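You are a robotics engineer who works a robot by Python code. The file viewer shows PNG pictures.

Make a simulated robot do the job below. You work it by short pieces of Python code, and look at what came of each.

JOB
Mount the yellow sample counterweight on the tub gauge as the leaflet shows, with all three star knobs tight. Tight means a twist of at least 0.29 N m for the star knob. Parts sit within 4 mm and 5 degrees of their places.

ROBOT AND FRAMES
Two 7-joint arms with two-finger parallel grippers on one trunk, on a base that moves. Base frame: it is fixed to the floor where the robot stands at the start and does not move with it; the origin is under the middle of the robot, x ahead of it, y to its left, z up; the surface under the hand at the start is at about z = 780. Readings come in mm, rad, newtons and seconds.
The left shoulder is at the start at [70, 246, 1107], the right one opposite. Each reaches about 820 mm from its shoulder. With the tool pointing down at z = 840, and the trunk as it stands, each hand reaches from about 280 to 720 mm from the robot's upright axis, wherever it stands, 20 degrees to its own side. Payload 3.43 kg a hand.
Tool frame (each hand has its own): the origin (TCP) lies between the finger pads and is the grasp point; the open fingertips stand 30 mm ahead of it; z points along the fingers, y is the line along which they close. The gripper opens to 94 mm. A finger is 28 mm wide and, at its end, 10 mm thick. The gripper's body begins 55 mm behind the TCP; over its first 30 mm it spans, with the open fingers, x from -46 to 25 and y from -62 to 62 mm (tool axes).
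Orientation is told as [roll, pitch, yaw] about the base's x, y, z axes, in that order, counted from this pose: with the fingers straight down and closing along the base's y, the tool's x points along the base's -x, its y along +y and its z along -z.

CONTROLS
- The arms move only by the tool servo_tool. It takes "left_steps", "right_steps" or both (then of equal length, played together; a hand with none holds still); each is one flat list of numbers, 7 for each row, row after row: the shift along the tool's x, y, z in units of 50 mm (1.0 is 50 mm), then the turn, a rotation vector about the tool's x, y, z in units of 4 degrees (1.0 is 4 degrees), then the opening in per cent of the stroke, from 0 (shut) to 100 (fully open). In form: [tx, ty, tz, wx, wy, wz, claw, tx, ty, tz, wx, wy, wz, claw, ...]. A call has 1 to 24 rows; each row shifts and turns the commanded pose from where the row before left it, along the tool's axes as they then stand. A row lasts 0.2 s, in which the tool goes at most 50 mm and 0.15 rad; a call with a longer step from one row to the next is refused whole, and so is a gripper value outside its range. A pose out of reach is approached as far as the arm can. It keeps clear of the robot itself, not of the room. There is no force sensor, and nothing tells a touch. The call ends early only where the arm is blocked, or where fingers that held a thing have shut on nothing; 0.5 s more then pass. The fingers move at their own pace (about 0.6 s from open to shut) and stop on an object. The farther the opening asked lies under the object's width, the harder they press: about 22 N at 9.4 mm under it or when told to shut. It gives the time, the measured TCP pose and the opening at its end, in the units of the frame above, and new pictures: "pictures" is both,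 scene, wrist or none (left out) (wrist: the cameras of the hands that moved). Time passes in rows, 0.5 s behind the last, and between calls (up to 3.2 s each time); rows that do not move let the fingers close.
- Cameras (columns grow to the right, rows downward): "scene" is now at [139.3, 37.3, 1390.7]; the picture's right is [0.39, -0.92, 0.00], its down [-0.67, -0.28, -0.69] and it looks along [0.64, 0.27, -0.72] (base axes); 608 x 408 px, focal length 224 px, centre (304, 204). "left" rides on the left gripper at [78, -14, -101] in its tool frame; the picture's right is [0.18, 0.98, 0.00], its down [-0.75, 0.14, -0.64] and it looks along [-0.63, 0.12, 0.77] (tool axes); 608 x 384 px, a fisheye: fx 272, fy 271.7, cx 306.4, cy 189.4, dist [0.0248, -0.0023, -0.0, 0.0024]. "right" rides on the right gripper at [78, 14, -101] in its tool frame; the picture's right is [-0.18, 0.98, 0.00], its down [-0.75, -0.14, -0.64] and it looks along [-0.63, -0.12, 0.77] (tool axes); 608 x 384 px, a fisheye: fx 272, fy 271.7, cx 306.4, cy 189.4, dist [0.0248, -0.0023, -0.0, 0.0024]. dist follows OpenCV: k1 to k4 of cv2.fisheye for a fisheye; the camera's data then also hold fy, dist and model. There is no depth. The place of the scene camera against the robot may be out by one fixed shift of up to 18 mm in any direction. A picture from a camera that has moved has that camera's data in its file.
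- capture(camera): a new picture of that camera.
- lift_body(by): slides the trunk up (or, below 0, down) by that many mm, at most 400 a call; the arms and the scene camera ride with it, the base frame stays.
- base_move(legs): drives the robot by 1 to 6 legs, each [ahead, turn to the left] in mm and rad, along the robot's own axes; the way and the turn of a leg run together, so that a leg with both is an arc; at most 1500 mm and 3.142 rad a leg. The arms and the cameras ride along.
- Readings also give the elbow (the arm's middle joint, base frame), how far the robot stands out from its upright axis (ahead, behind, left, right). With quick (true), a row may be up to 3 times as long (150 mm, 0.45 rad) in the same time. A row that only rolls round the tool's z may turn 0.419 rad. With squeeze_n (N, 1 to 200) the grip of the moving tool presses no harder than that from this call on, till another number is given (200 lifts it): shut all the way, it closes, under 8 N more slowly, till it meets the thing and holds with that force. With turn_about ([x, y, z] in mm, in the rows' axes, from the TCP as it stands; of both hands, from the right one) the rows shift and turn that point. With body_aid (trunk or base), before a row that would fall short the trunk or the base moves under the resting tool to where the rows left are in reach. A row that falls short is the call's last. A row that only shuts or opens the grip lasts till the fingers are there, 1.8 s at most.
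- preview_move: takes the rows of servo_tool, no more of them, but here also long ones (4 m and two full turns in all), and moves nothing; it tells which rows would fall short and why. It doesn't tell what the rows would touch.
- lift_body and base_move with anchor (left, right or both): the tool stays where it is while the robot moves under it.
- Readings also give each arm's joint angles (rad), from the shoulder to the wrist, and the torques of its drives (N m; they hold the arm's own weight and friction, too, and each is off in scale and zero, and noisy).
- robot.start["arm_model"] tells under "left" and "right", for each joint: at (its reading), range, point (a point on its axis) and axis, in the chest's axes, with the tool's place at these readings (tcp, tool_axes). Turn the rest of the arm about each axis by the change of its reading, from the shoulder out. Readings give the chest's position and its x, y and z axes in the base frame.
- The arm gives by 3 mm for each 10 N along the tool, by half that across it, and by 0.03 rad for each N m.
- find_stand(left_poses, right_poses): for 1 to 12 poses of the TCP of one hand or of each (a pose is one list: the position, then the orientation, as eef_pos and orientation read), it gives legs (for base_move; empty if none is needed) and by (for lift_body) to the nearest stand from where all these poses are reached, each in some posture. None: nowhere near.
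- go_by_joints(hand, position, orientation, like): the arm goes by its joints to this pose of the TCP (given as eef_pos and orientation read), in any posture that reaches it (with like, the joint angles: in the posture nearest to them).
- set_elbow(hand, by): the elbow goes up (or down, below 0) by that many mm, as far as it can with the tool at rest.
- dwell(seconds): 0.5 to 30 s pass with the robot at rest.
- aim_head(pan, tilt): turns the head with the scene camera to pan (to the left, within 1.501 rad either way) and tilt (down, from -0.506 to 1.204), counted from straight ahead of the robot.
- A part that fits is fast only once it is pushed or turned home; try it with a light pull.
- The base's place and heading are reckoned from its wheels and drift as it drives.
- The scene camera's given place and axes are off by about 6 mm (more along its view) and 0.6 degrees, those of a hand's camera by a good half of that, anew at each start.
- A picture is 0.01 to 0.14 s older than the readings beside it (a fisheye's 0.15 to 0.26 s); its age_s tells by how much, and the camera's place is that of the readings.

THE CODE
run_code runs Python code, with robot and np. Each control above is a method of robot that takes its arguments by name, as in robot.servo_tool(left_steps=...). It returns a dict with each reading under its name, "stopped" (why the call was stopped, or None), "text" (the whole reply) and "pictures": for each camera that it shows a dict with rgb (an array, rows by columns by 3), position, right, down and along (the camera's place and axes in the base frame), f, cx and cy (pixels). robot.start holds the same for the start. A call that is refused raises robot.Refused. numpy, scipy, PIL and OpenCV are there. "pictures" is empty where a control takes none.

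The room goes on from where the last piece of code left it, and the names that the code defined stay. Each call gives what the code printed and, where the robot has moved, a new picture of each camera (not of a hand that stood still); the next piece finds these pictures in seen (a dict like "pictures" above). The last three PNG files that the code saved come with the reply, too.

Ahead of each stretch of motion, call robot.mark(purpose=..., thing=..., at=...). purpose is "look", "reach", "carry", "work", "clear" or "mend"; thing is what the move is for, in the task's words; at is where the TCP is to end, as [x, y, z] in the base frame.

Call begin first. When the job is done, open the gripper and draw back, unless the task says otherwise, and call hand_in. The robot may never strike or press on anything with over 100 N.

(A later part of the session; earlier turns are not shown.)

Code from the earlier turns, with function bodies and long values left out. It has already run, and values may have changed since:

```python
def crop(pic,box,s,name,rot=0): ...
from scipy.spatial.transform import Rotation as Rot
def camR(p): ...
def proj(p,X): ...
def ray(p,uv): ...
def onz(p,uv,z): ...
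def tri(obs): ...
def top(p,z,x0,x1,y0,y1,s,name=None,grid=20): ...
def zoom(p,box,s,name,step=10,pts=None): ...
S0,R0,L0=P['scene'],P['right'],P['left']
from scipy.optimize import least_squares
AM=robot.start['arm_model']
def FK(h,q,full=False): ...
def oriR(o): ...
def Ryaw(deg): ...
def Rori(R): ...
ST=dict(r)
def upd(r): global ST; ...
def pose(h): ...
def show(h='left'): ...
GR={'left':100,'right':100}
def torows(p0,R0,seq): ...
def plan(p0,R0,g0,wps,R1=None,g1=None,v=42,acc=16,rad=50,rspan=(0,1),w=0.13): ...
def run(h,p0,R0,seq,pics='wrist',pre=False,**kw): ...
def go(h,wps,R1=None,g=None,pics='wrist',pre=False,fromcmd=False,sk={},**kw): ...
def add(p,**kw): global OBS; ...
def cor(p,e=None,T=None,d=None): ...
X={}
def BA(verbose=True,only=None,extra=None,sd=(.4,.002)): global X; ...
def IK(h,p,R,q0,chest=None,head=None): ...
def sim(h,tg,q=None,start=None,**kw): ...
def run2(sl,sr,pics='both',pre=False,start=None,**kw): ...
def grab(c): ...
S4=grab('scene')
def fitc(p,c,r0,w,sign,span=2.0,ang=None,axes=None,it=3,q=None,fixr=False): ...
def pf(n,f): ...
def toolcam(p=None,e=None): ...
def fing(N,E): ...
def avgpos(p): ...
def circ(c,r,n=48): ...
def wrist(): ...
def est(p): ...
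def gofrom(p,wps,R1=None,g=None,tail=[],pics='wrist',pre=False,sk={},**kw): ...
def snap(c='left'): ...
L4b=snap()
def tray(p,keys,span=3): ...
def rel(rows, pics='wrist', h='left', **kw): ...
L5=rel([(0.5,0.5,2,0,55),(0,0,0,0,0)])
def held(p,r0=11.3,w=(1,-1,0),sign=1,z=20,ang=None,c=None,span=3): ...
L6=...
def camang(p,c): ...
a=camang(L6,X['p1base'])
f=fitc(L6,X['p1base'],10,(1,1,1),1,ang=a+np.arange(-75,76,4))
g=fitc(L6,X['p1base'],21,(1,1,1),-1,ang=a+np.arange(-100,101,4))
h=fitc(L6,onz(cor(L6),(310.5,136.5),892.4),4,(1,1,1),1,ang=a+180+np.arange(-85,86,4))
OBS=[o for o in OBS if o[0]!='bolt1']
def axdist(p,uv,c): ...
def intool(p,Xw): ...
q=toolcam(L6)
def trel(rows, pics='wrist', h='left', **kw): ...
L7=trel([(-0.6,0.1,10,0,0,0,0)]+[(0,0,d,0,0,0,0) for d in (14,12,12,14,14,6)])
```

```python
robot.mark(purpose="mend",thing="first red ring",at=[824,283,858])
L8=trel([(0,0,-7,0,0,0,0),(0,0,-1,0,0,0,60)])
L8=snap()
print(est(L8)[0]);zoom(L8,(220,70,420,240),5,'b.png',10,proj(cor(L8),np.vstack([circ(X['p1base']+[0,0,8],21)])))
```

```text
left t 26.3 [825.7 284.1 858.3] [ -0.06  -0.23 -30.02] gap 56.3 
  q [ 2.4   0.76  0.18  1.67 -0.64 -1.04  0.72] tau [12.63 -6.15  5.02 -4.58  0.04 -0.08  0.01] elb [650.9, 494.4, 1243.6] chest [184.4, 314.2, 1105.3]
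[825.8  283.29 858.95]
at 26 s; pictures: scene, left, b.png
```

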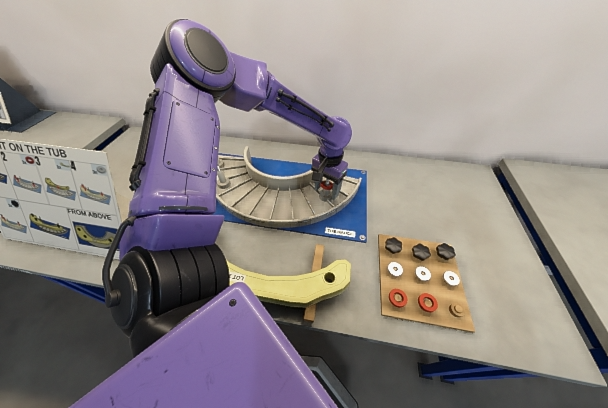

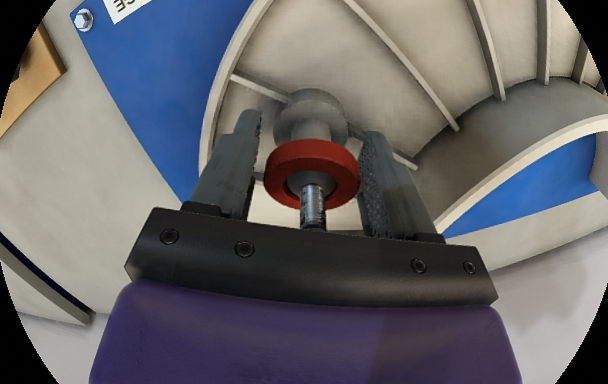

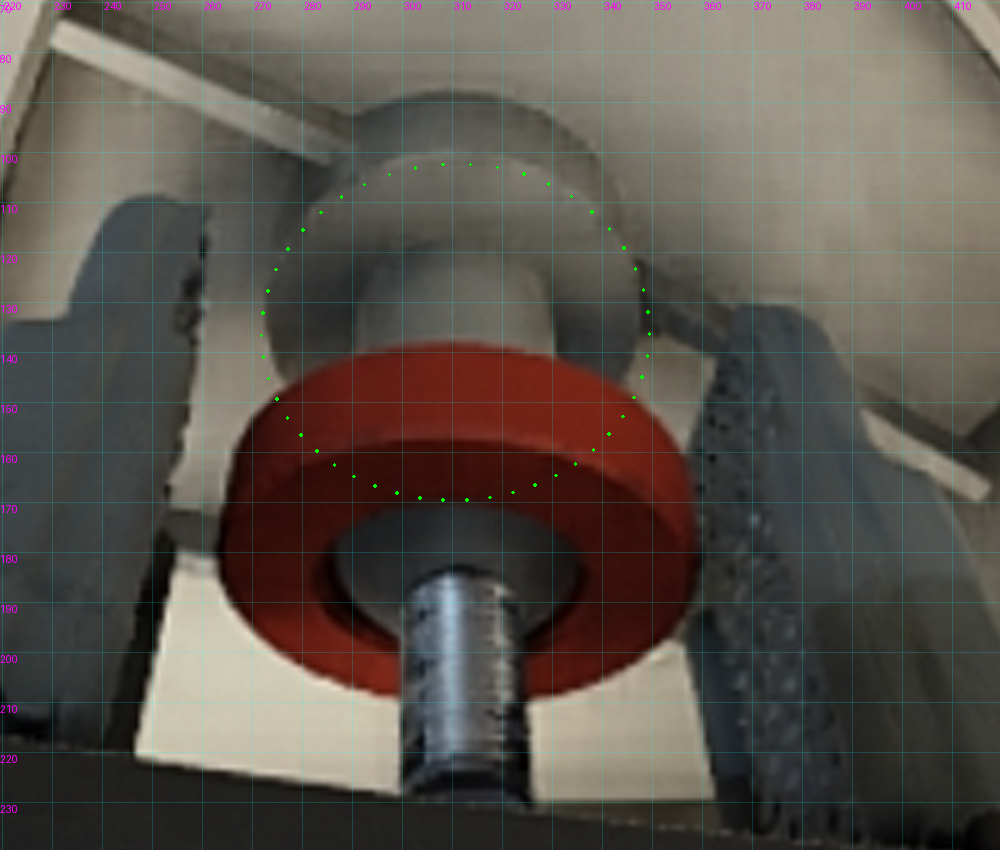

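```python
q=toolcam(L8)
topo=np.array([(310,157.5),(290,160.5),(275,167),(264,182),(270,195.5),(285,205),(299,208.7),(326,209),(345,201.5),(357.5,186),(347,169.5),(330,160.5)])
boto=np.array([(310,138.2),(290,141),(275,148.5),(330,141),(345,149.5),(354,159)])
def rr(x):
    c=x[:3];n=Rot.from_rotvec([x[3],x[4],0]).apply([0,0,1.]);out=[]
    for pts,cc in ((topo,c-4*n),(boto,c+4*n)):
        for uv in pts:
            d=ray(q,uv);o=q['position'];Pp=o+d*((cc-o)@n)/(d@n);out.append(np.linalg.norm(Pp-cc)-20.8)
    return out
s=least_squares(rr,[0,0,0,0,0.2]);print(s.x[:3],np.degrees(s.x[3:]),np.round(s.fun,1))
print('post',intool(L8,X['p1base']),[axdist(L8,uv,X['p1tip']) for uv in [(290.5,138),(330,138),(299.5,220),(326,220)]])
pf('sh',fitc(L8,intool(L8,X['p1base']),21,(1,1,1),-1,q=q,ang=np.arange(-60,61,4),fixr=True))
```

```text
[ 1.24 -0.96 -5.6 ] [ 1.23 18.19] [-0.5 -1.  -1.2 -0.9 -0.6  0.   0.3  0.5 -0.7 -0.6 -1.2 -0.6  1.3  1.1
  0.5  1.2  0.2 -0.2]
post [ 2.05 -0.48 37.48] [np.float64(10.84512693533549), np.float64(-10.33669657562246), np.float64(4.944825043290311), np.float64(-4.77288643231746)]
sh [ 0.53 -0.17 37.48] r 21.00 mad 0.10 n 31 [310.53 133.9 ]
at 26 s; pictures: none, as the robot has not moved
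```

```python
def rr(x):
    c=x[:3];n=Rot.from_rotvec([x[3],x[4],0]).apply([0,0,1.]);out=[]
    for pts,cc in ((topo,c-x[5]*n),(boto,c+x[5]*n)):
        for uv in pts:
            d=ray(q,uv);o=q['position'];Pp=o+d*((cc-o)@n)/(d@n);out.append(np.linalg.norm(Pp-cc)-20.8)
    return out
s=least_squares(rr,[0,0,0,0,0.2,4]);print(s.x[:3],np.degrees(s.x[3:5]),s.x[5],np.round(s.fun,1))
t,R=est(L8);rc=t+R@s.x[:3];print('ring centre',rc)
tilt=s.x[4]
Rt=R@Rot.from_rotvec([0,tilt,0]).as_matrix();tgt=rc-Rt@[0,0,22]+R@[-0.5,0.6,0]
robot.mark(purpose="mend",thing="first red ring",at=[float(v) for v in tgt])
L9=gofrom(L8,[tgt],Rt,tail=[0],v=15,acc=10,w=0.1)
zoom(L9,(220,70,420,240),5,'a.png',10)
L10=trel([(0,0,-0.3,0,-np.degrees(tilt)/4,0,0)]*4,turn_about=[0,0,22])
zoom(L10,(220,70,420,240),5,'b.png',10)
```

```text
[-2.05 -0.18 -0.23] [ 1.02 16.89] 5.321858405174183 [ 0.3 -0.2 -0.2  0.1 -0.1 -0.  -0.1  0.3 -0.3  0.3 -0.3  0.2 -0.   0.
  0.2  0.1 -0.3  0.2]
ring centre [827.49 282.11 859.19]
left t 28.5 [831.6 278.9 879.5] [  0.    16.67 -29.97] gap 40.9 
  q [ 2.21  0.65  0.29  1.34 -0.22 -1.52  0.69] tau [15.36 -3.92  4.3  -6.19 -0.31 -0.15 -0.01] elb [666.7, 451.1, 1220.7] chest [182.7, 314.9, 1105.4]
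  err [-2.09 -0.34 -0.76] [ 0.06 -0.02  0.06]
left t 29.7 [827.1 281.3 881.6] [ -0.06  -0.17 -30.02] gap 40.9 
  q [ 2.45  0.75  0.18  1.67 -0.6  -1.1   0.73] tau [12.65 -5.55  4.99 -4.46 -0.08 -0.34  0.  ] elb [645.7, 498.9, 1253.0] chest [184.1, 315.4, 1104.7]
at 30 s; pictures: scene, left, a.png, b.png
```

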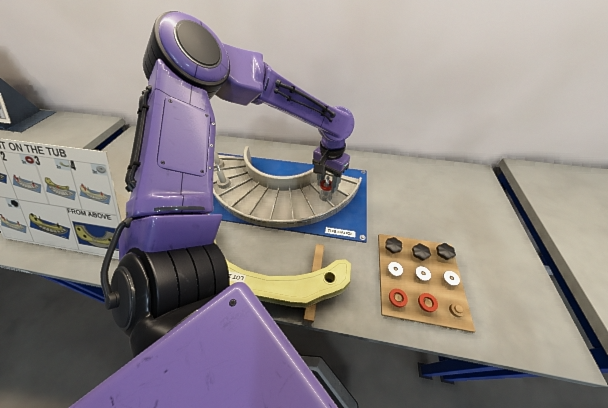

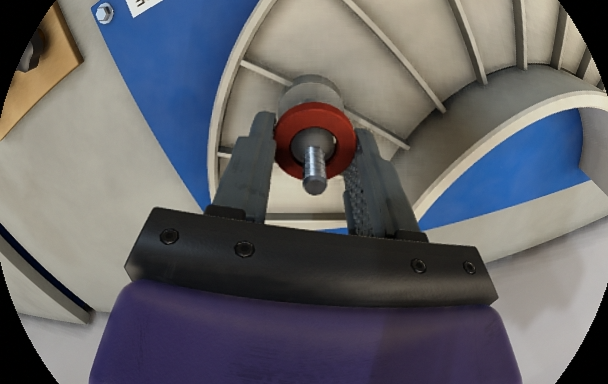

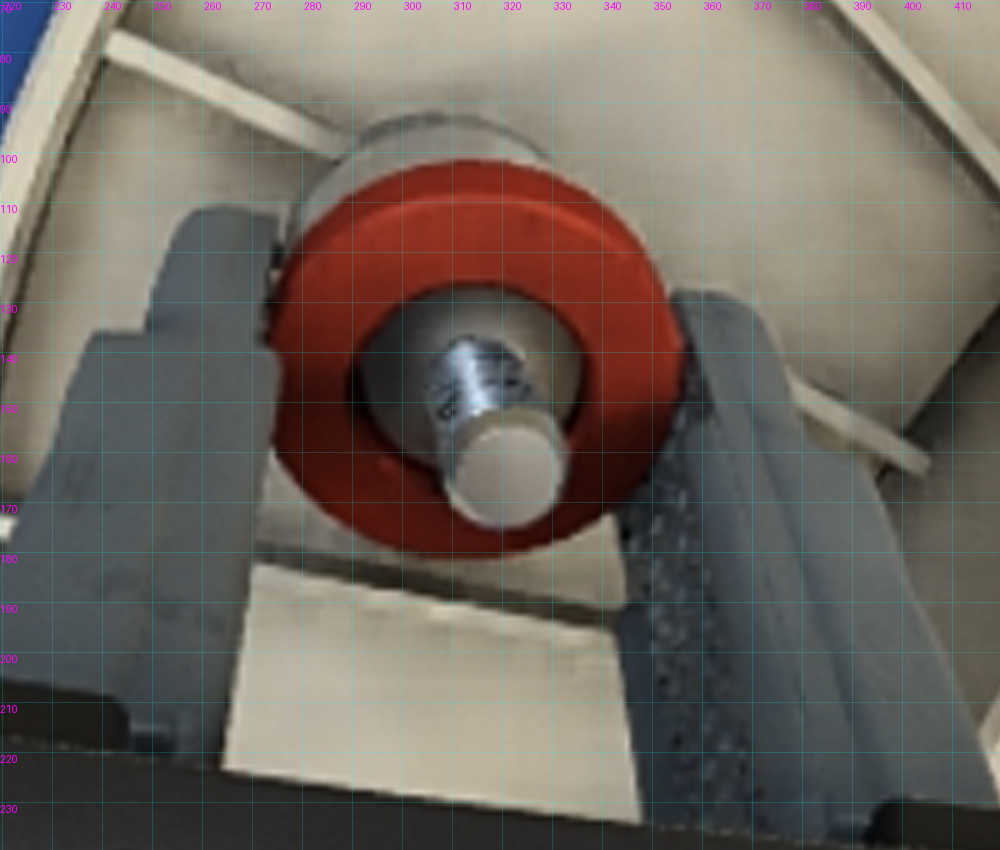

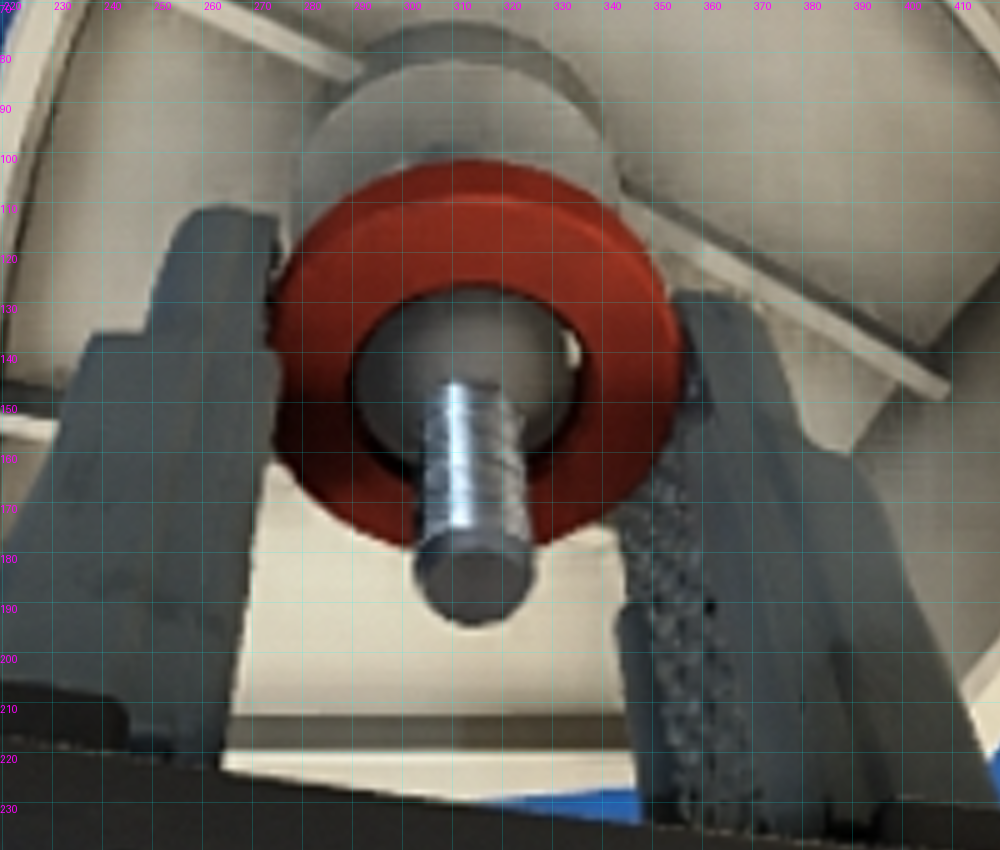

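```python
robot.mark(purpose="clear",thing="first red ring",at=[826,282,882])
L11=trel([(0.5,0,0,0,0,0,66)])
L11=snap()
zoom(L11,(220,50,420,220),5,'b.png',10,proj(cor(L11),np.vstack([circ(X['p1base']+[0,0,10],21),circ(X['p1tip'],5,16)])))
```

```text
left t 30.4 [826.7 283.5 881.4] [  0.    -0.06 -30.02] gap 62.1 
  q [ 2.45  0.76  0.18  1.67 -0.6  -1.11  0.73] tau [13.16 -5.68  5.3  -4.98 -0.05  0.01  0.  ] elb [644.3, 501.7, 1252.4] chest [184.2, 315.2, 1104.7]
at 30 s; pictures: scene, left, b.png
```

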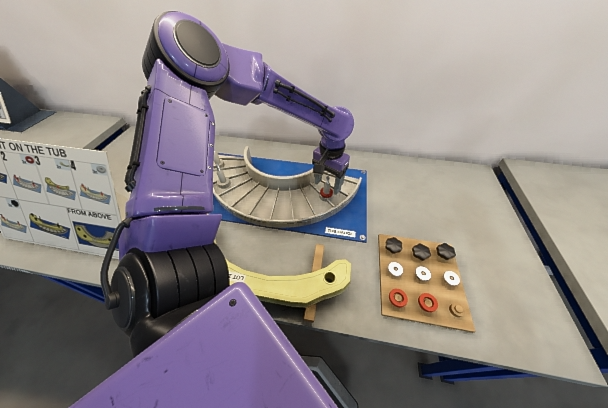

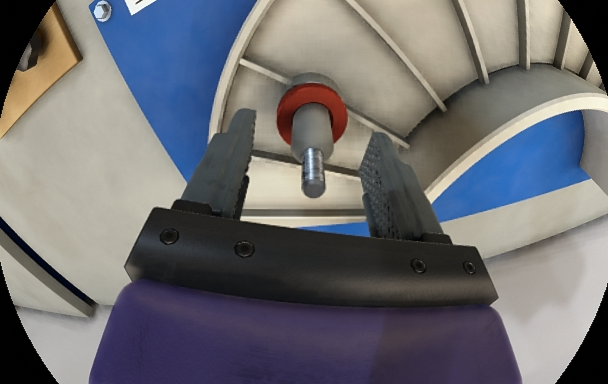

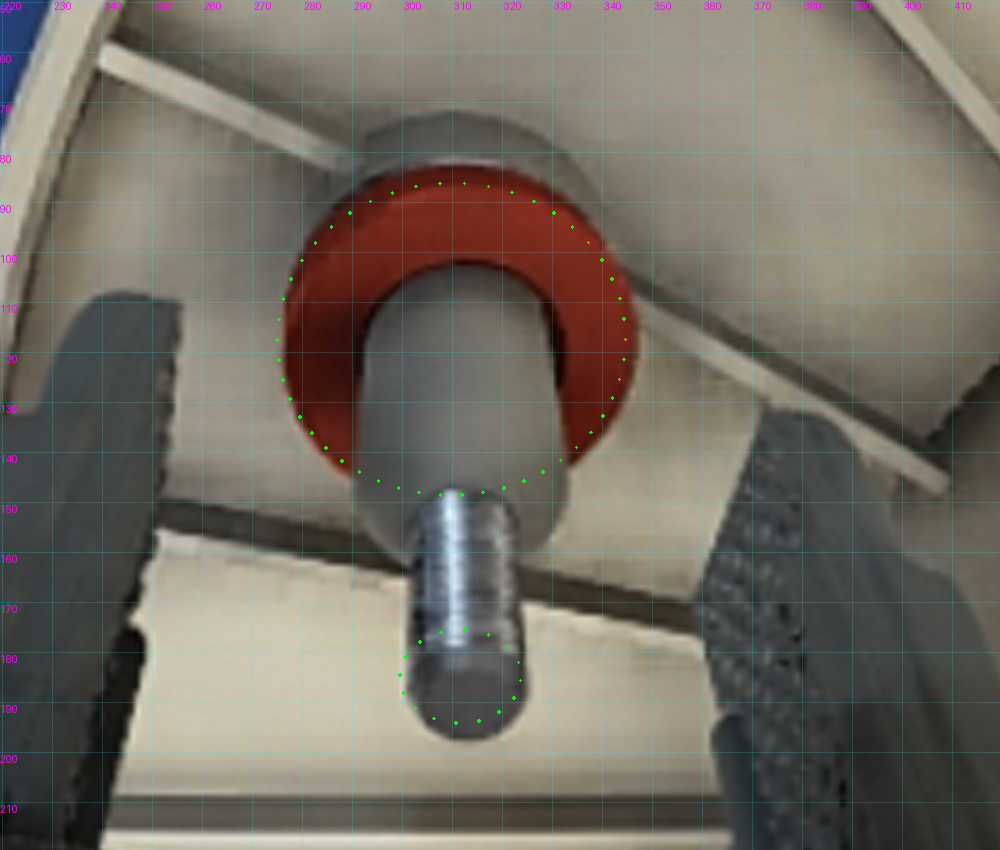

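```python
a=camang(L11,X['p1base'])
h=fitc(L11,onz(cor(L11),(313.3,188),894),5,(1,1,1),1,ang=a+180+np.arange(-88,89,4));pf('tip',h)
def zon(p,uv,c,r):
    q=cor(p);d=ray(q,uv);o=q['position'];s=(np.linalg.norm((c-o)[:2])-r)/np.linalg.norm(d[:2]);return (o+d*s)[2]
print('stud base',zon(L11,(312,147.5),h['c'],5),'cyl top',zon(L11,(312,165),h['c'],-10.7),'ring in',zon(L11,(312,101.5),h['c'],11.4))
robot.mark(purpose="reach",thing="second red ring",at=[519.6,17.5,829])
L12=gofrom(L11,[[826,283,965],[519.6,17.5,905],[519.6,17.5,829]],Ryaw(-45),rad=45,rspan=(.15,.8))
c,f=held(L12)
```

```text
tip [826.59 283.69 894.  ] r 4.53 mad 0.07 n 45 [313.4  189.75]
stud base 868.3260028611594 cyl top 860.804072128213 ring in 824.8769454172624
left t 33.8 [519.8  16.9 829.4] [  0.23   0.06 -45.32] gap 62.1 
  q [ 2.2  -0.13  0.64  1.67 -0.46 -0.84  1.19] tau [13.83  4.83  3.26 -4.79 -0.05  0.09  0.04] elb [543.6, 255.6, 1254.0] chest [184.6, 314.5, 1105.6]
  err [ 0.2 -0.6  0.4] [ 0.2  -0.12 -0.32]
held [ 1.83  1.26 20.  ] r 11.07 mad 0.11 n 72 [314.25 148.2 ]
   by size [ 0.38  1.63 22.45]
at 34 s; pictures: scene, left
```

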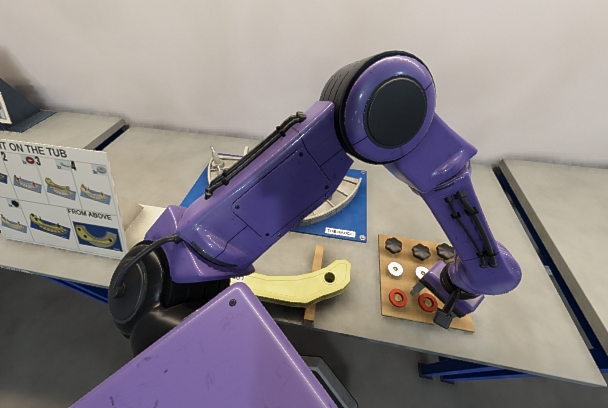

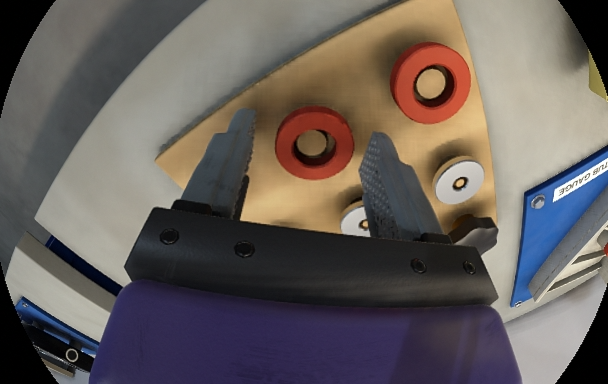

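```python
add(L11,p1tip=h['uv'])
tray(L12,['ringM','ringL'])
robot.mark(purpose="reach",thing="second red ring",at=[520.5,18,827])
L13=trel([(0.4,1.3,2.4,0,0,0,55),(0,0,0,0,0,0,0)])
if 36<ST['left_finger_gap']<44:
    robot.mark(purpose="carry",thing="second red ring",at=[835,642,888])
    t=est(L13)[0]
    L14=gofrom(L13,[[t[0],t[1],900],[700,310,960],[835,642,965],[835,642,935]],Ryaw(10),rad=60,rspan=(.05,.95),v=46)
    c,f=held(L14)
    zoom(L14,(240,50,400,200),7,'b.png',10,np.vstack([f['pts'],proj(cor(L14),np.vstack([circ(X['p2tip'],4,16),circ(X['p2base'],21)]))]))
```

```text
ringM [519.83  18.79 807.92] r 11.22 mad 0.10 n 72 [314.25 148.2 ]
ringL [521.6   87.28 807.93] r 11.12 mad 0.00 n 72 [433.93  86.1 ]
left t 34.7 [520.9  17.6 829.6] [  0.06   0.   -45.21] gap 40.9 
  q [ 2.21 -0.13  0.63  1.68 -0.46 -0.83  1.19] tau [12.08  3.78  2.97 -3.95  0.12 -0.18  0.08] elb [549.0, 253.6, 1258.3] chest [184.5, 314.7, 1105.6]
left t 39.8 [833.5 642.3 933.7] [ 0.    0.17 10.08] gap 40.9 
  q [ 2.31  2.04  1.22  1.61 -0.95 -2.43  1.4 ] tau [  2.2  -10.47   7.66   2.63   0.08   0.06   0.04] elb [516.9, 712.0, 1023.8] chest [184.2, 314.3, 1104.9]
  err [-1.5  0.3 -1.3] [-0.03  0.17  0.08]
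held [ 0.15  0.11 20.  ] r 11.46 mad 0.12 n 53 [311.37 150.92]
   by size [ 1.14 -0.12 18.38]
at 40 s; pictures: scene, left, b.png
```

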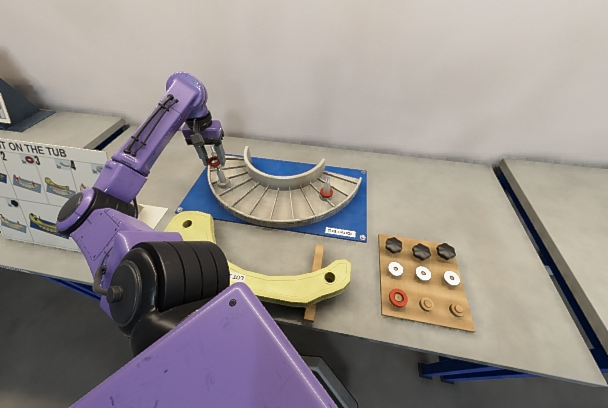

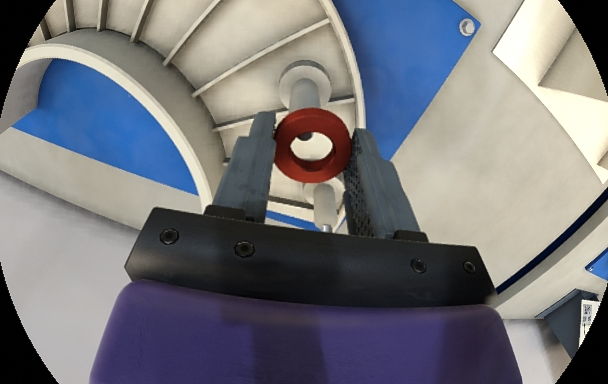

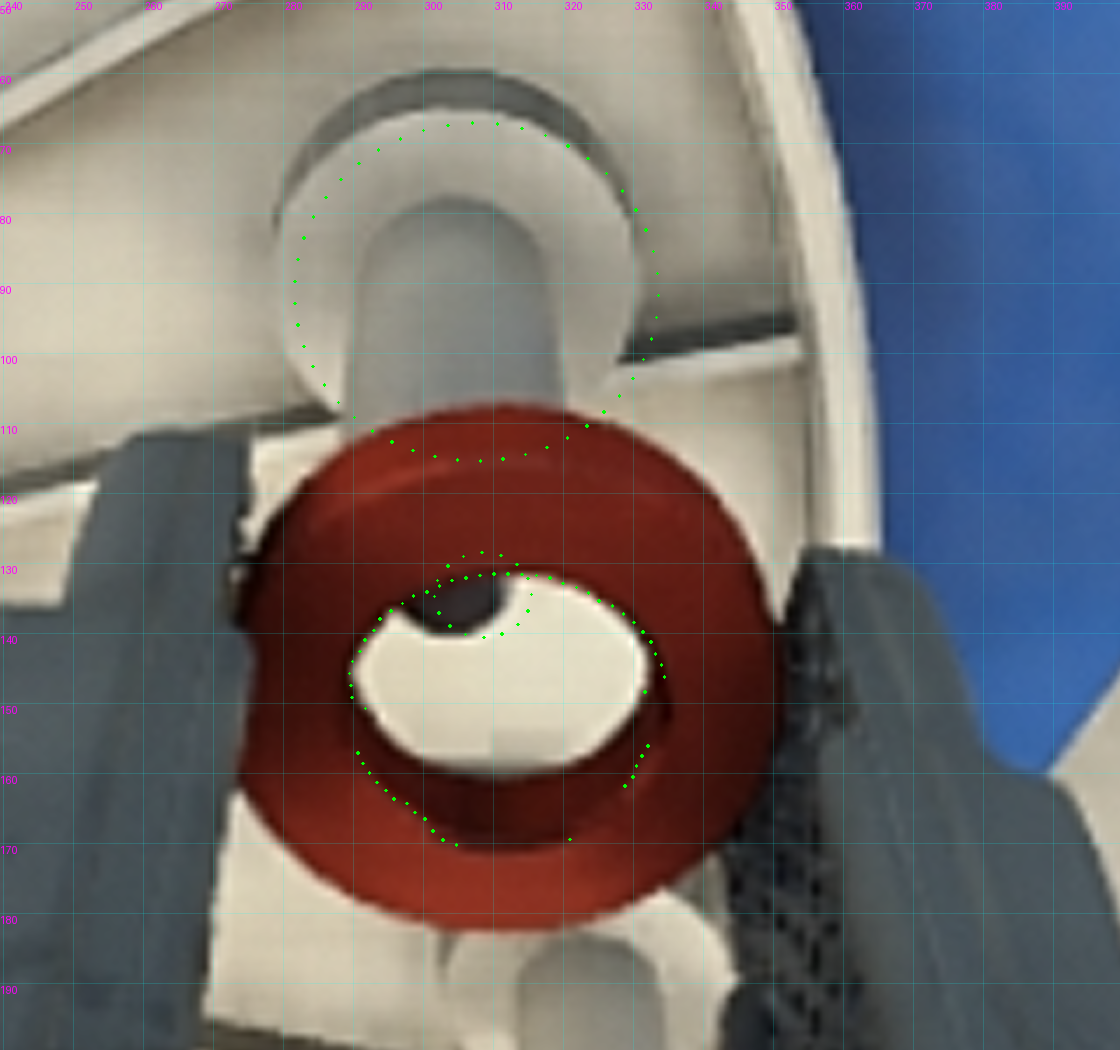

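```python
S5=grab('scene')
print('leaflet TR',tri([(cor(S0),(154.8,105.9)),(cor(L0),(522.8,271.5)),(cor(S4),(105.8,150.5))]))
print('BR',onz(cor(L0),(503.8,132.3),778))
def post(p,k,tip=True):
    b=X[k+'base'];a=camang(p,b)
    f=fitc(p,b,10.8,(1,1,1),1,ang=a+np.arange(-75,76,4),span=4,fixr=True);pf('postbase',f)
    g=fitc(p,f['c'],21,(1,1,1),-1,ang=a+np.arange(-80,81,4),fixr=True);pf('shoulder',g)
    h=fitc(p,[*g['c'][:2],X[k+'tip'][2]],4.6,(1,1,1),1,ang=a+180+np.arange(-70,71,4),fixr=True);pf('tip',h)
    return f,g,h
f,g,h=post(L14,'p2')
add(L14,p2base=g['uv'],p2tip=h['uv'])
f1,g1,h1=post(L6,'p1');add(L6,p1base=g1['uv'],p1tip=h1['uv'])
hh=fitc(L9,onz(cor(L9),(320.5,164.8),895),4.4,(1,1,1),-1);pf('tip9',hh)
add(L9,p1tip=(320.6,164.6))
zoom(L14,(270,50,350,150),7,'b.png',10,np.vstack([f['pts'],g['pts'],h['pts']]))
zoom(S5,(150,135,365,320),5.5,'a.png',10,[proj(cor(S5),x) for x in X.values()])
BA(extra=fing,sd=(.7,.002),only=['p1base','p1tip','p2tip','p3tip','ringM','ringL','wL','kL','blueNR'])
print('tip',intool(L14,X['p2tip']),'base',intool(L14,X['p2base']),est(L14)[0],np.degrees(Rori(est(L14)[1])))
```

```text
leaflet TR (array([ 684.33,  803.47, 1042.04]), [array([-0.4, -0.5]), array([-1.1,  0.1]), array([-0.4,  0.6])])
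BR [533.25 816.21 778.  ]
postbase [834.5  638.97 821.43] r 10.80 mad 0.10 n 38 [304.28  90.25]
shoulder [834.27 638.96 821.43] r 21.00 mad 0.10 n 39 [304.38  90.  ]
tip [835.35 639.32 894.08] r 4.60 mad 0.02 n 35 [303.93 133.62]
postbase [824.04 283.87 821.46] r 10.80 mad 0.10 n 30 [308.96  92.47]
shoulder [823.75 283.93 821.46] r 21.00 mad 0.10 n 37 [308.91  92.13]
tip [824.53 283.49 894.03] r 4.60 mad 0.11 n 34 [310.64 136.59]
tip9 [823.85 284.61 895.  ] r 4.23 mad 0.09 n 70 [321.24 165.14]
rms 0.28685370990541065
scene [ 5.6   3.58 18.34] [-0.23  0.42  0.33]
left [-2.37  2.62  3.74] [-0.36  0.42 -0.22]
right [ 1.   -1.23 -0.7 ] [-0.13  0.03 -0.08]
ep 0 [ 2.13 -2.09] -0.415814782401907
ringM [520.17  17.97 807.74]
ringL [521.87  87.14 807.81]
wL [596.85  83.73 804.29]
kL [665.95  80.81 810.68]
blueNR [680.75 149.28 781.24]
p1base [823.61 284.02 823.1 ]
p1tip [823.61 284.01 896.15]
p2tip [834.23 639.66 896.26]
p3tip [924.9  693.63 896.11]
  big p1base scene None [ 0.48 -1.11]
  big blueNR left [515.1 -52.8 826.7] [ 0.49 -1.2 ]
tip [-0.31 -3.54 37.02] base [ -0.45  -3.55 110.2 ] [833.4  643.1  933.28] [ 0.01  0.14 10.08]
at 40 s; pictures: b.png, a.png
```

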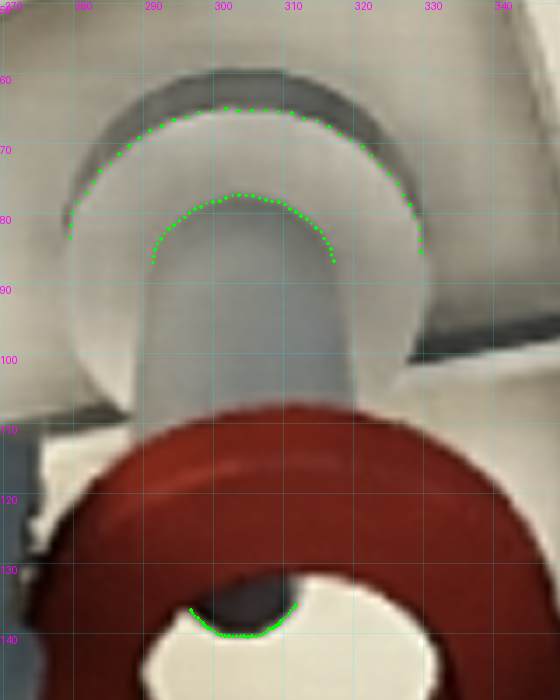

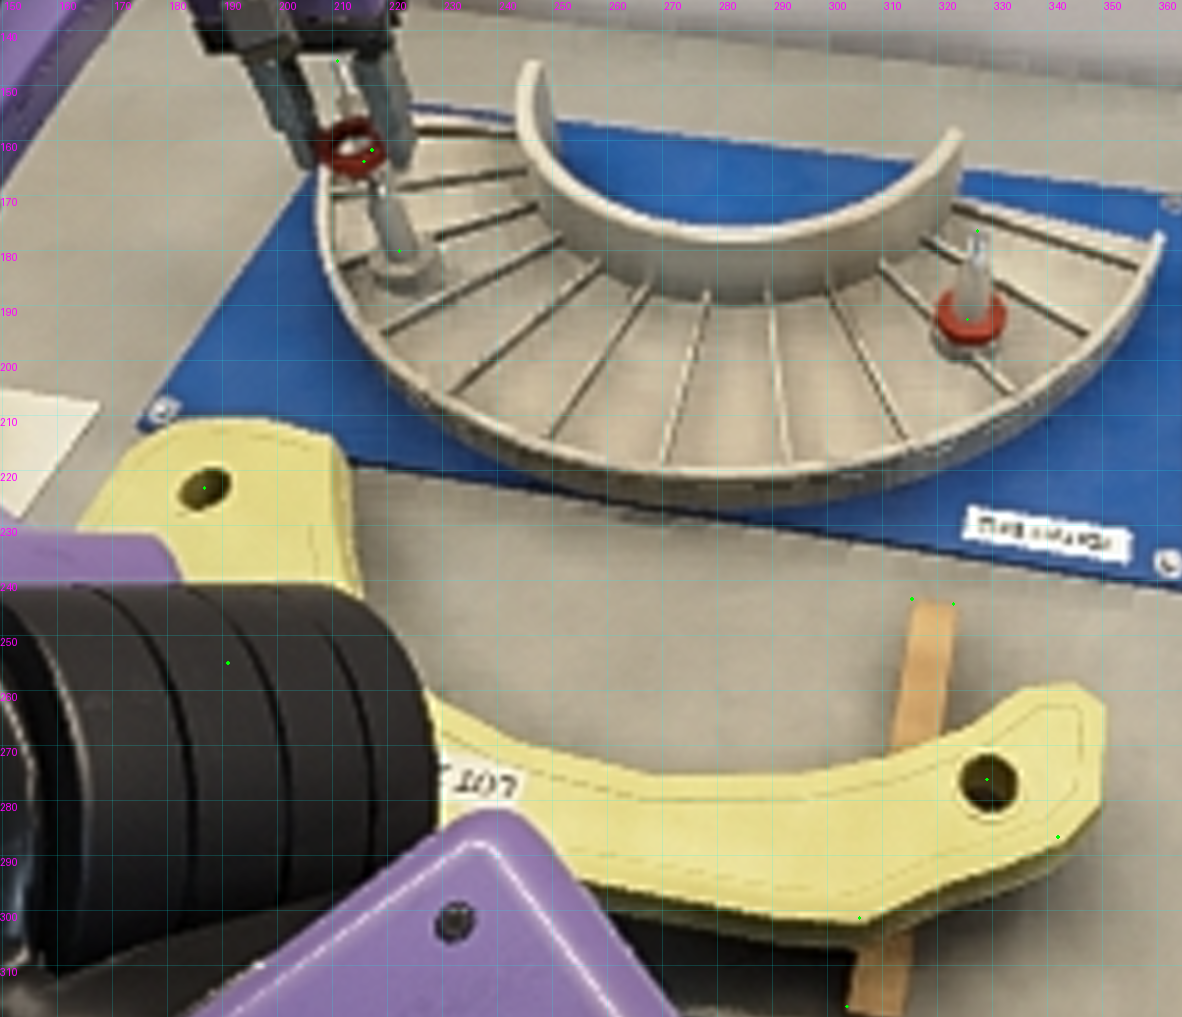

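```python
def ringin(p):
    q=toolcam(p)
    a=fitc(p,[0,0,20],20.9,(1,-1,0),-1,q=q,ang=np.arange(125,236,4),fixr=True,span=3)
    b=fitc(p,[0,0,30],20.9,(1,-1,0),-1,q=q,ang=np.arange(-55,56,4),fixr=True,span=3)
    print('ring far/top',a['c'],'near/bottom',b['c']);return (a['c']+b['c'])/2
print(ringin(L14),ringin(L6))
robot.mark(purpose="carry",thing="second red ring",at=[834.5,639.7,903])
trel([(-0.6,-3.5,6,0,0,0,0),(0,0,14,0,0,0,0),(0,0,8,0,0,0,0)],pics=None)
r=upd(robot.set_elbow(hand='left',by=200));show()
L15=snap();f,g,h=post(L15,'p2');print(ringin(L15))
print('base',intool(L15,g['c']),'tip',intool(L15,h['c']))
zoom(L15,(240,50,400,200),7,'b.png',10,np.vstack([f['pts'],g['pts'],h['pts']]))
```

```text
ring far/top [-0.02  0.37 20.  ] near/bottom [-0.69  0.44 30.  ]
ring far/top [-2.19  0.2  20.  ] near/bottom [-1.7   0.97 30.  ]
[-0.35  0.4  25.  ] [-1.95  0.58 25.  ]
left t 41.0 [835.2 640.8 906.4] [0.   0.17 9.97] gap 40.9 
  q [ 2.38  2.08  1.12  1.61 -1.05 -2.36  1.34] tau [  2.47 -11.38   7.89   2.79   0.07  -0.07   0.01] elb [520.0, 703.4, 1012.1] chest [184.0, 315.5, 1105.9]
left t 43.8 [834.  638.8 905.6] [0.   0.17 9.97] gap 40.9 
  q [ 0.6   2.1   2.05  1.62 -0.73 -1.39  0.83] tau [ 3.33 13.99  6.64 -3.2   0.04 -0.06 -0.01] elb [524.0, 693.9, 1214.3] chest [184.2, 315.0, 1105.0]
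postbase [834.6  639.01 823.08] r 10.80 mad 0.10 n 31 [309.7  104.06]
shoulder [834.38 638.89 823.08] r 21.00 mad 0.05 n 36 [309.66 103.74]
tip [836.22 638.5  896.26] r 4.60 mad 0.16 n 27 [309.42 164.21]
ring far/top [-0.09  0.33 20.  ] near/bottom [-0.65  0.4  30.  ]
[-0.37  0.37 25.  ]
base [-0.1   0.1  82.44] tip [-1.61 -0.6   9.26]
at 44 s; pictures: scene, left, b.png
```

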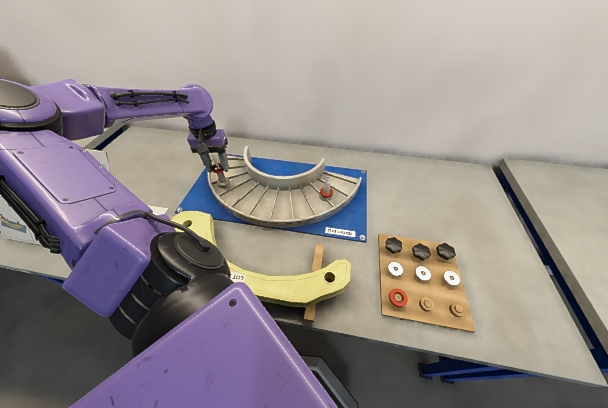

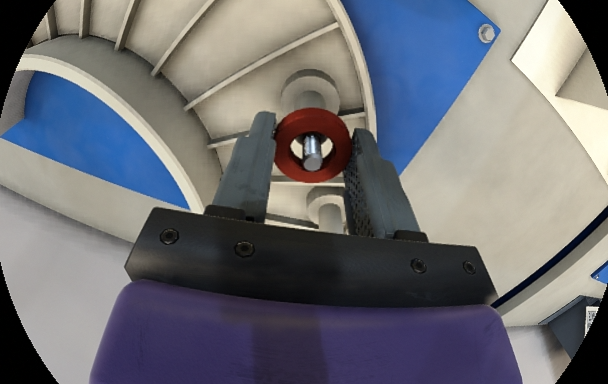

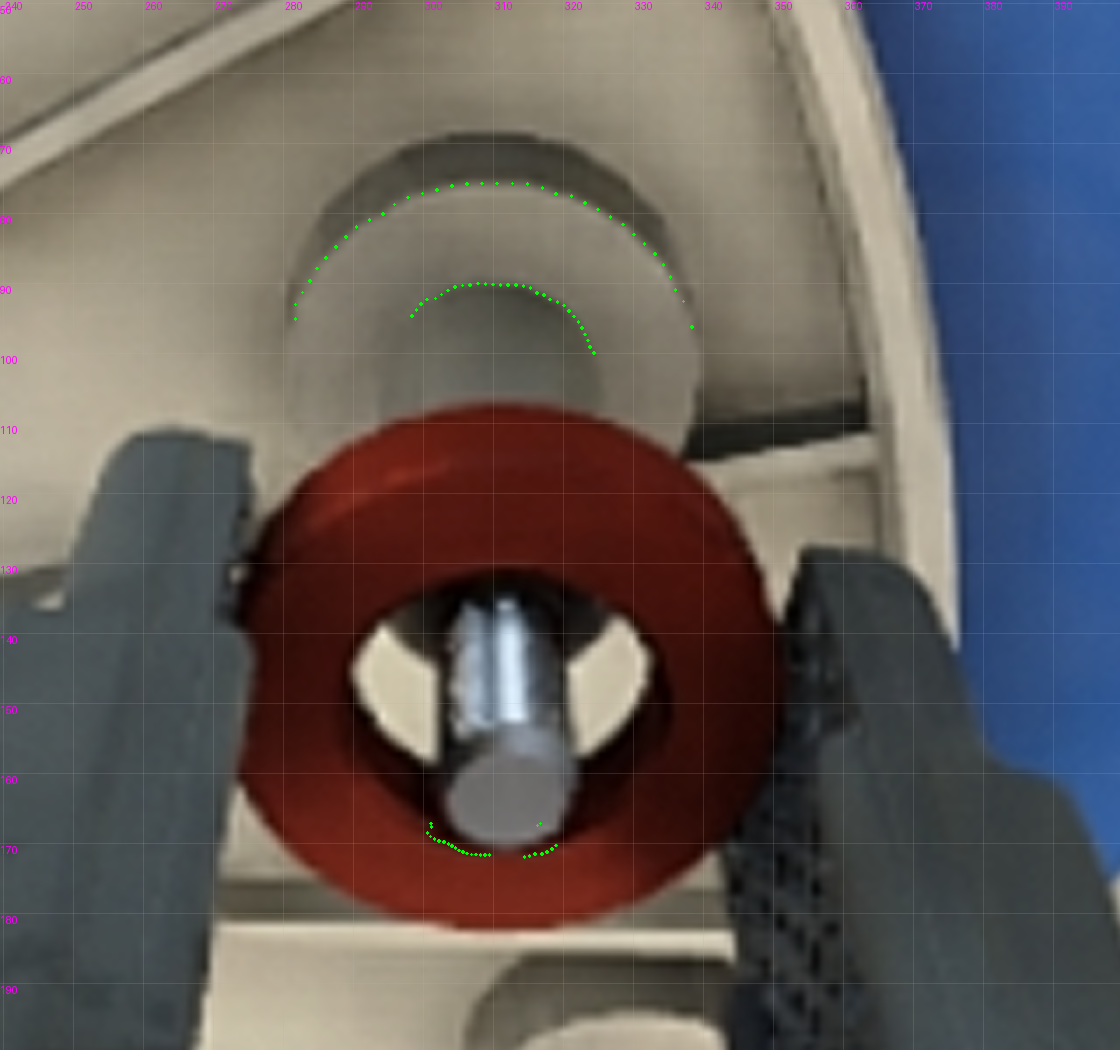

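```python
add(L15,p2base=g['uv'],p2tip=(311.8,163.3))
robot.mark(purpose="carry",thing="second red ring",at=[834.3,639,879])
L16=trel([(0.2,-0.2,8,0,0,0,0),(0,0,10,0,0,0,0),(0,0,8,0,0,0,0)])
c=ringin(L16)
if abs(c[0]+0.37)<1:
    robot.mark(purpose="clear",thing="second red ring",at=[834.3,639,879])
    L17=trel([(0,0,0,0,0,0,66)])
def jpath(h,qa,qb,n=10):
    c=np.array(ST['chest position']);A=np.array(ST['chest axes'])
    for u in np.linspace(0,1,n+1):
        t,R,pts=FK(h,qa+(qb-qa)*u,True);print(round(u,2),'tcp',(c+A.T@t).round(),'tilt',np.degrees(np.arccos(-R[2,2])).round(),'elbow',(c+A.T@pts[3]).round())
qa,_=sim('left',[([834,639,970],10)])
for tg,yaw in (([700,300,970],-25),([522,87,930],-45),([780,450,970],-10)):
    qb,e,el=IK('left',tg,Ryaw(yaw),np.array([2.4,.6,.6,1.7,-.5,-1.1,1]));print(qb,e);jpath('left',qa,qb)
```

```text
left t 44.7 [835.4 640.  880.5] [0.   0.17 9.97] gap 40.9 
  q [ 0.61  2.06  2.01  1.61 -0.78 -1.33  0.81] tau [ 2.5  13.38  7.05 -3.92 -0.06  0.08 -0.01] elb [534.5, 692.2, 1202.5] chest [184.3, 315.3, 1105.0]
ring far/top [ 0.36  0.43 20.  ] near/bottom [-0.65  0.55 30.  ]
left t 45.3 [835.4 640.1 880.2] [0.   0.17 9.97] gap 61.9 
  q [ 0.61  2.06  2.01  1.61 -0.78 -1.33  0.81] tau [ 2.69 13.24  7.   -3.57  0.03  0.01  0.  ] elb [534.5, 692.2, 1202.5] chest [184.2, 315.3, 1105.0]
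[834, 639, 970] 10 [ 0.6   2.18  2.17  1.61 -0.62 -1.55  0.87] 0.0 0.0 [ 511.  692. 1234.]
[ 2.96  1.06  0.19  2.17 -0.71 -1.52  1.36] 0.25452018454482384
code33:12: RuntimeWarning: invalid value encountered in arccos
  t,R,pts=FK(h,qa+(qb-qa)*u,True);print(round(u,2),'tcp',(c+A.T@t).round(),'tilt',np.degrees(np.arccos(-R[2,2])).round(),'elbow',(c+A.T@pts[3]).round())
0.0 tcp [834. 639. 970.] tilt nan elbow [ 511.  692. 1234.]
0.1 tcp [815. 599. 916.] tilt 10.0 elbow [ 515.  709. 1190.]
0.2 tcp [799. 537. 879.] tilt 19.0 elbow [ 528.  713. 1149.]
0.3 tcp [783. 465. 861.] tilt 25.0 elbow [ 549.  705. 1118.]
0.4 tcp [763. 395. 861.] tilt 29.0 elbow [ 574.  688. 1100.]
0.5 tcp [741. 336. 874.] tilt 30.0 elbow [ 599.  667. 1097.]
0.6 tcp [719. 295. 892.] tilt 28.0 elbow [ 620.  644. 1109.]
0.7 tcp [701. 271. 911.] tilt 23.0 elbow [ 633.  625. 1134.]
0.8 tcp [692. 266. 929.] tilt 16.0 elbow [ 636.  612. 1168.]
0.9 tcp [692. 276. 948.] tilt 8.0 elbow [ 625.  606. 1206.]
1.0 tcp [700. 300. 970.] tilt 0.0 elbow [ 602.  610. 1244.]
[ 2.47  0.19  0.75  1.99 -0.49 -1.02  1.31] 0.03613400361761821
0.0 tcp [834. 639. 970.] tilt nan elbow [ 511.  692. 1234.]
0.1 tcp [828. 555. 904.] tilt 14.0 elbow [ 537.  702. 1178.]
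0.2 tcp [815. 448. 869.] tilt 26.0 elbow [ 570.  690. 1131.]
0.3 tcp [787. 336. 866.] tilt 35.0 elbow [ 607.  659. 1099.]
0.4 tcp [742. 234. 884.] tilt 41.0 elbow [ 641.  615. 1087.]
0.5 tcp [684. 154. 911.] tilt 43.0 elbow [ 669.  562. 1097.]
0.6 tcp [621. 101. 935.] tilt 41.0 elbow [ 683.  508. 1126.]
0.7 tcp [563.  73. 948.] tilt 35.0 elbow [ 681.  457. 1169.]
0.8 tcp [522.  65. 947.] tilt 25.0 elbow [ 661.  413. 1220.]
0.9 tcp [507.  72. 937.] tilt 14.0 elbow [ 623.  379. 1272.]
1.0 tcp [522.  87. 930.] tilt nan elbow [ 568.  355. 1318.]
[ 2.96  0.29 -0.63  2.01  0.08 -0.95  0.23] 0.23067498252616958
0.0 tcp [834. 639. 970.] tilt nan elbow [ 511.  692. 1234.]
0.1 tcp [804. 569. 876.] tilt 18.0 elbow [ 531.  706. 1174.]
0.2 tcp [768. 470. 818.] tilt 33.0 elbow [ 562.  696. 1124.]
0.3 tcp [723. 373. 795.] tilt 44.0 elbow [ 598.  667. 1094.]
0.4 tcp [675. 299. 792.] tilt 50.0 elbow [ 633.  627. 1088.]
0.5 tcp [637. 260. 795.] tilt 50.0 elbow [ 660.  583. 1108.]
0.6 tcp [621. 255. 799.] tilt 46.0 elbow [ 672.  542. 1149.]
0.7 tcp [637. 276. 808.] tilt 38.0 elbow [ 666.  510. 1204.]
0.8 tcp [680. 317. 834.] tilt 28.0 elbow [ 638.  489. 1266.]
0.9 tcp [736. 375. 888.] tilt 15.0 elbow [ 588.  482. 1324.]
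1.0 tcp [780. 450. 970.] tilt 0.0 elbow [ 519.  485. 1368.]
at 45 s; pictures: scene, left
```

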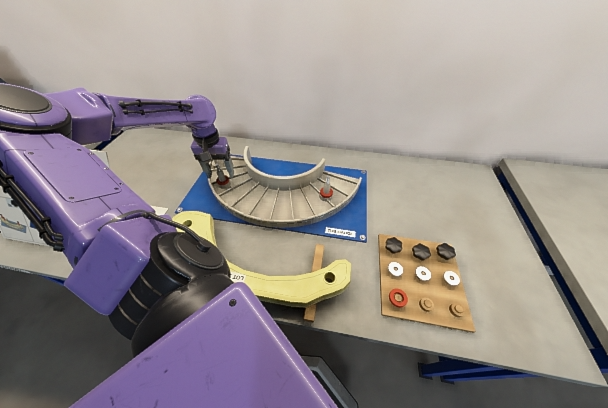

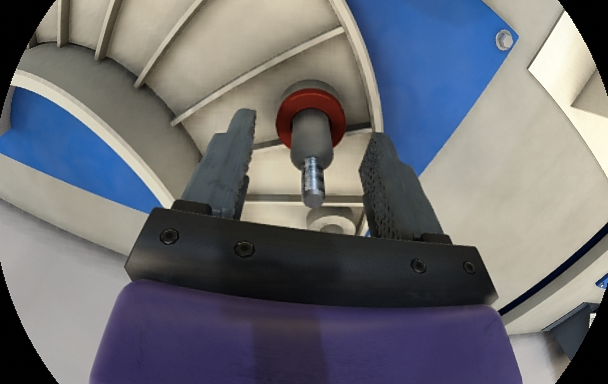

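```python
def JAC(h,q):
    t,R=FK(h,q);J=np.zeros((6,7))
    for i in range(7):
        d=np.zeros(7);d[i]=1e-5;t2,R2=FK(h,q+d);J[:3,i]=(t2-t)/1e-5/300;J[3:,i]=Rot.from_matrix(R2@R.T).as_rotvec()/1e-5
    return t,R,J
def emu(h,q,start,seq,k=0.0,kl=0.0,chest=None,head=None,sub=2,pr=0,qref=None):
    c=np.array(ST['chest position']) if chest is None else np.array(chest)
    A=np.array(ST['chest axes']) if head is None else Rot.from_euler('z',head,degrees=True).as_matrix().T
    rg=np.array(AM[h]['range']);mid=rg.mean(1) if qref is None else qref;q=np.array(q,float);p0,R0=start;els=[]
    for n,(p,R,_) in enumerate(seq):
        for s in range(1,sub+1):
            pp=A@(p0+(p-p0)*s/sub-c);RR=A@R0@Rot.from_rotvec(Rot.from_matrix(R0.T@R).as_rotvec()*s/sub).as_matrix()
            for it in range(3):
                t,Rq,J=JAC(h,q);e=np.r_[(pp-t)/300,Rot.from_matrix(RR@Rq.T).as_rotvec()];Jp=J.T@np.linalg.inv(J@J.T+1e-4*np.eye(6))
                z=k*(mid-q)+kl*(np.maximum(0,rg[:,0]+.4-q)-np.maximum(0,q-rg[:,1]+.4))
                q=np.clip(q+Jp@e+(np.eye(7)-Jp@J)@z*(it==0),rg[:,0],rg[:,1])
        p0,R0=p,R;el=c+A.T@FK(h,q,True)[2][3];els.append(el)
        if pr and (n%pr==0 or n==len(seq)-1): print('  ',p.round(),q,el.round(),round(np.linalg.norm(e)*300,1))
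    return q,np.array(els)
q13=np.array([2.21,-0.13,0.63,1.68,-0.46,-0.83,1.19]);st=est(L13);t=st[0]
seq=plan(*st,0,[[t[0],t[1],900],[700,310,960],[835,642,965],[835,642,935]],Ryaw(10),rad=60,rspan=(.05,.95),v=46)
q5=np.array([2.05,-0.24,0.68,1.33,-0.37,-1.03,1.15]);seq5=plan(*est(L5),0,[[515,-53,900],[800,260,945],[823.8,283.5,932]],Ryaw(-30),rad=45)
for k,kl in ((0,0),(0.01,0),(0.02,0),(0,.3),(0.01,.3),(0.02,.5)):
    print(k,kl,emu('left',q13,st,seq,k,kl)[0],emu('left',q5,est(L5),seq5,k,kl)[0])
print('true [2.31 2.04 1.22 1.61 -0.95 -2.43 1.4] [2.58 0.75 0.16 1.69 -0.52 -1.23 0.76]')
```

```text
0 0 [ 2.93  0.63 -0.98  1.61  0.09 -1.03  0.17] [ 2.58  0.75  0.17  1.69 -0.52 -1.23  0.76]
0.01 0 [ 2.9   0.62 -0.99  1.61  0.13 -1.03  0.15] [ 2.6   0.66  0.09  1.69 -0.43 -1.16  0.67]
0.02 0 [ 2.88  0.61 -1.    1.61  0.17 -1.02  0.12] [ 2.6   0.59  0.03  1.69 -0.35 -1.12  0.6 ]
0 0.3 [ 2.77  0.55 -1.02  1.61  0.34 -1.02  0.  ] [ 2.56  0.83  0.24  1.69 -0.59 -1.3   0.83]
0.01 0.3 [ 2.76  0.55 -1.03  1.61  0.37 -1.02 -0.02] [ 2.59  0.73  0.15  1.69 -0.5  -1.22  0.74]
0.02 0.5 [ 2.68  0.51 -1.06  1.61  0.51 -1.04 -0.1 ] [ 2.59  0.68  0.1   1.69 -0.44 -1.18  0.69]
true [2.31 2.04 1.22 1.61 -0.95 -2.43 1.4] [2.58 0.75 0.16 1.69 -0.52 -1.23 0.76]
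at 45 s; pictures: none, as the robot has not moved
```

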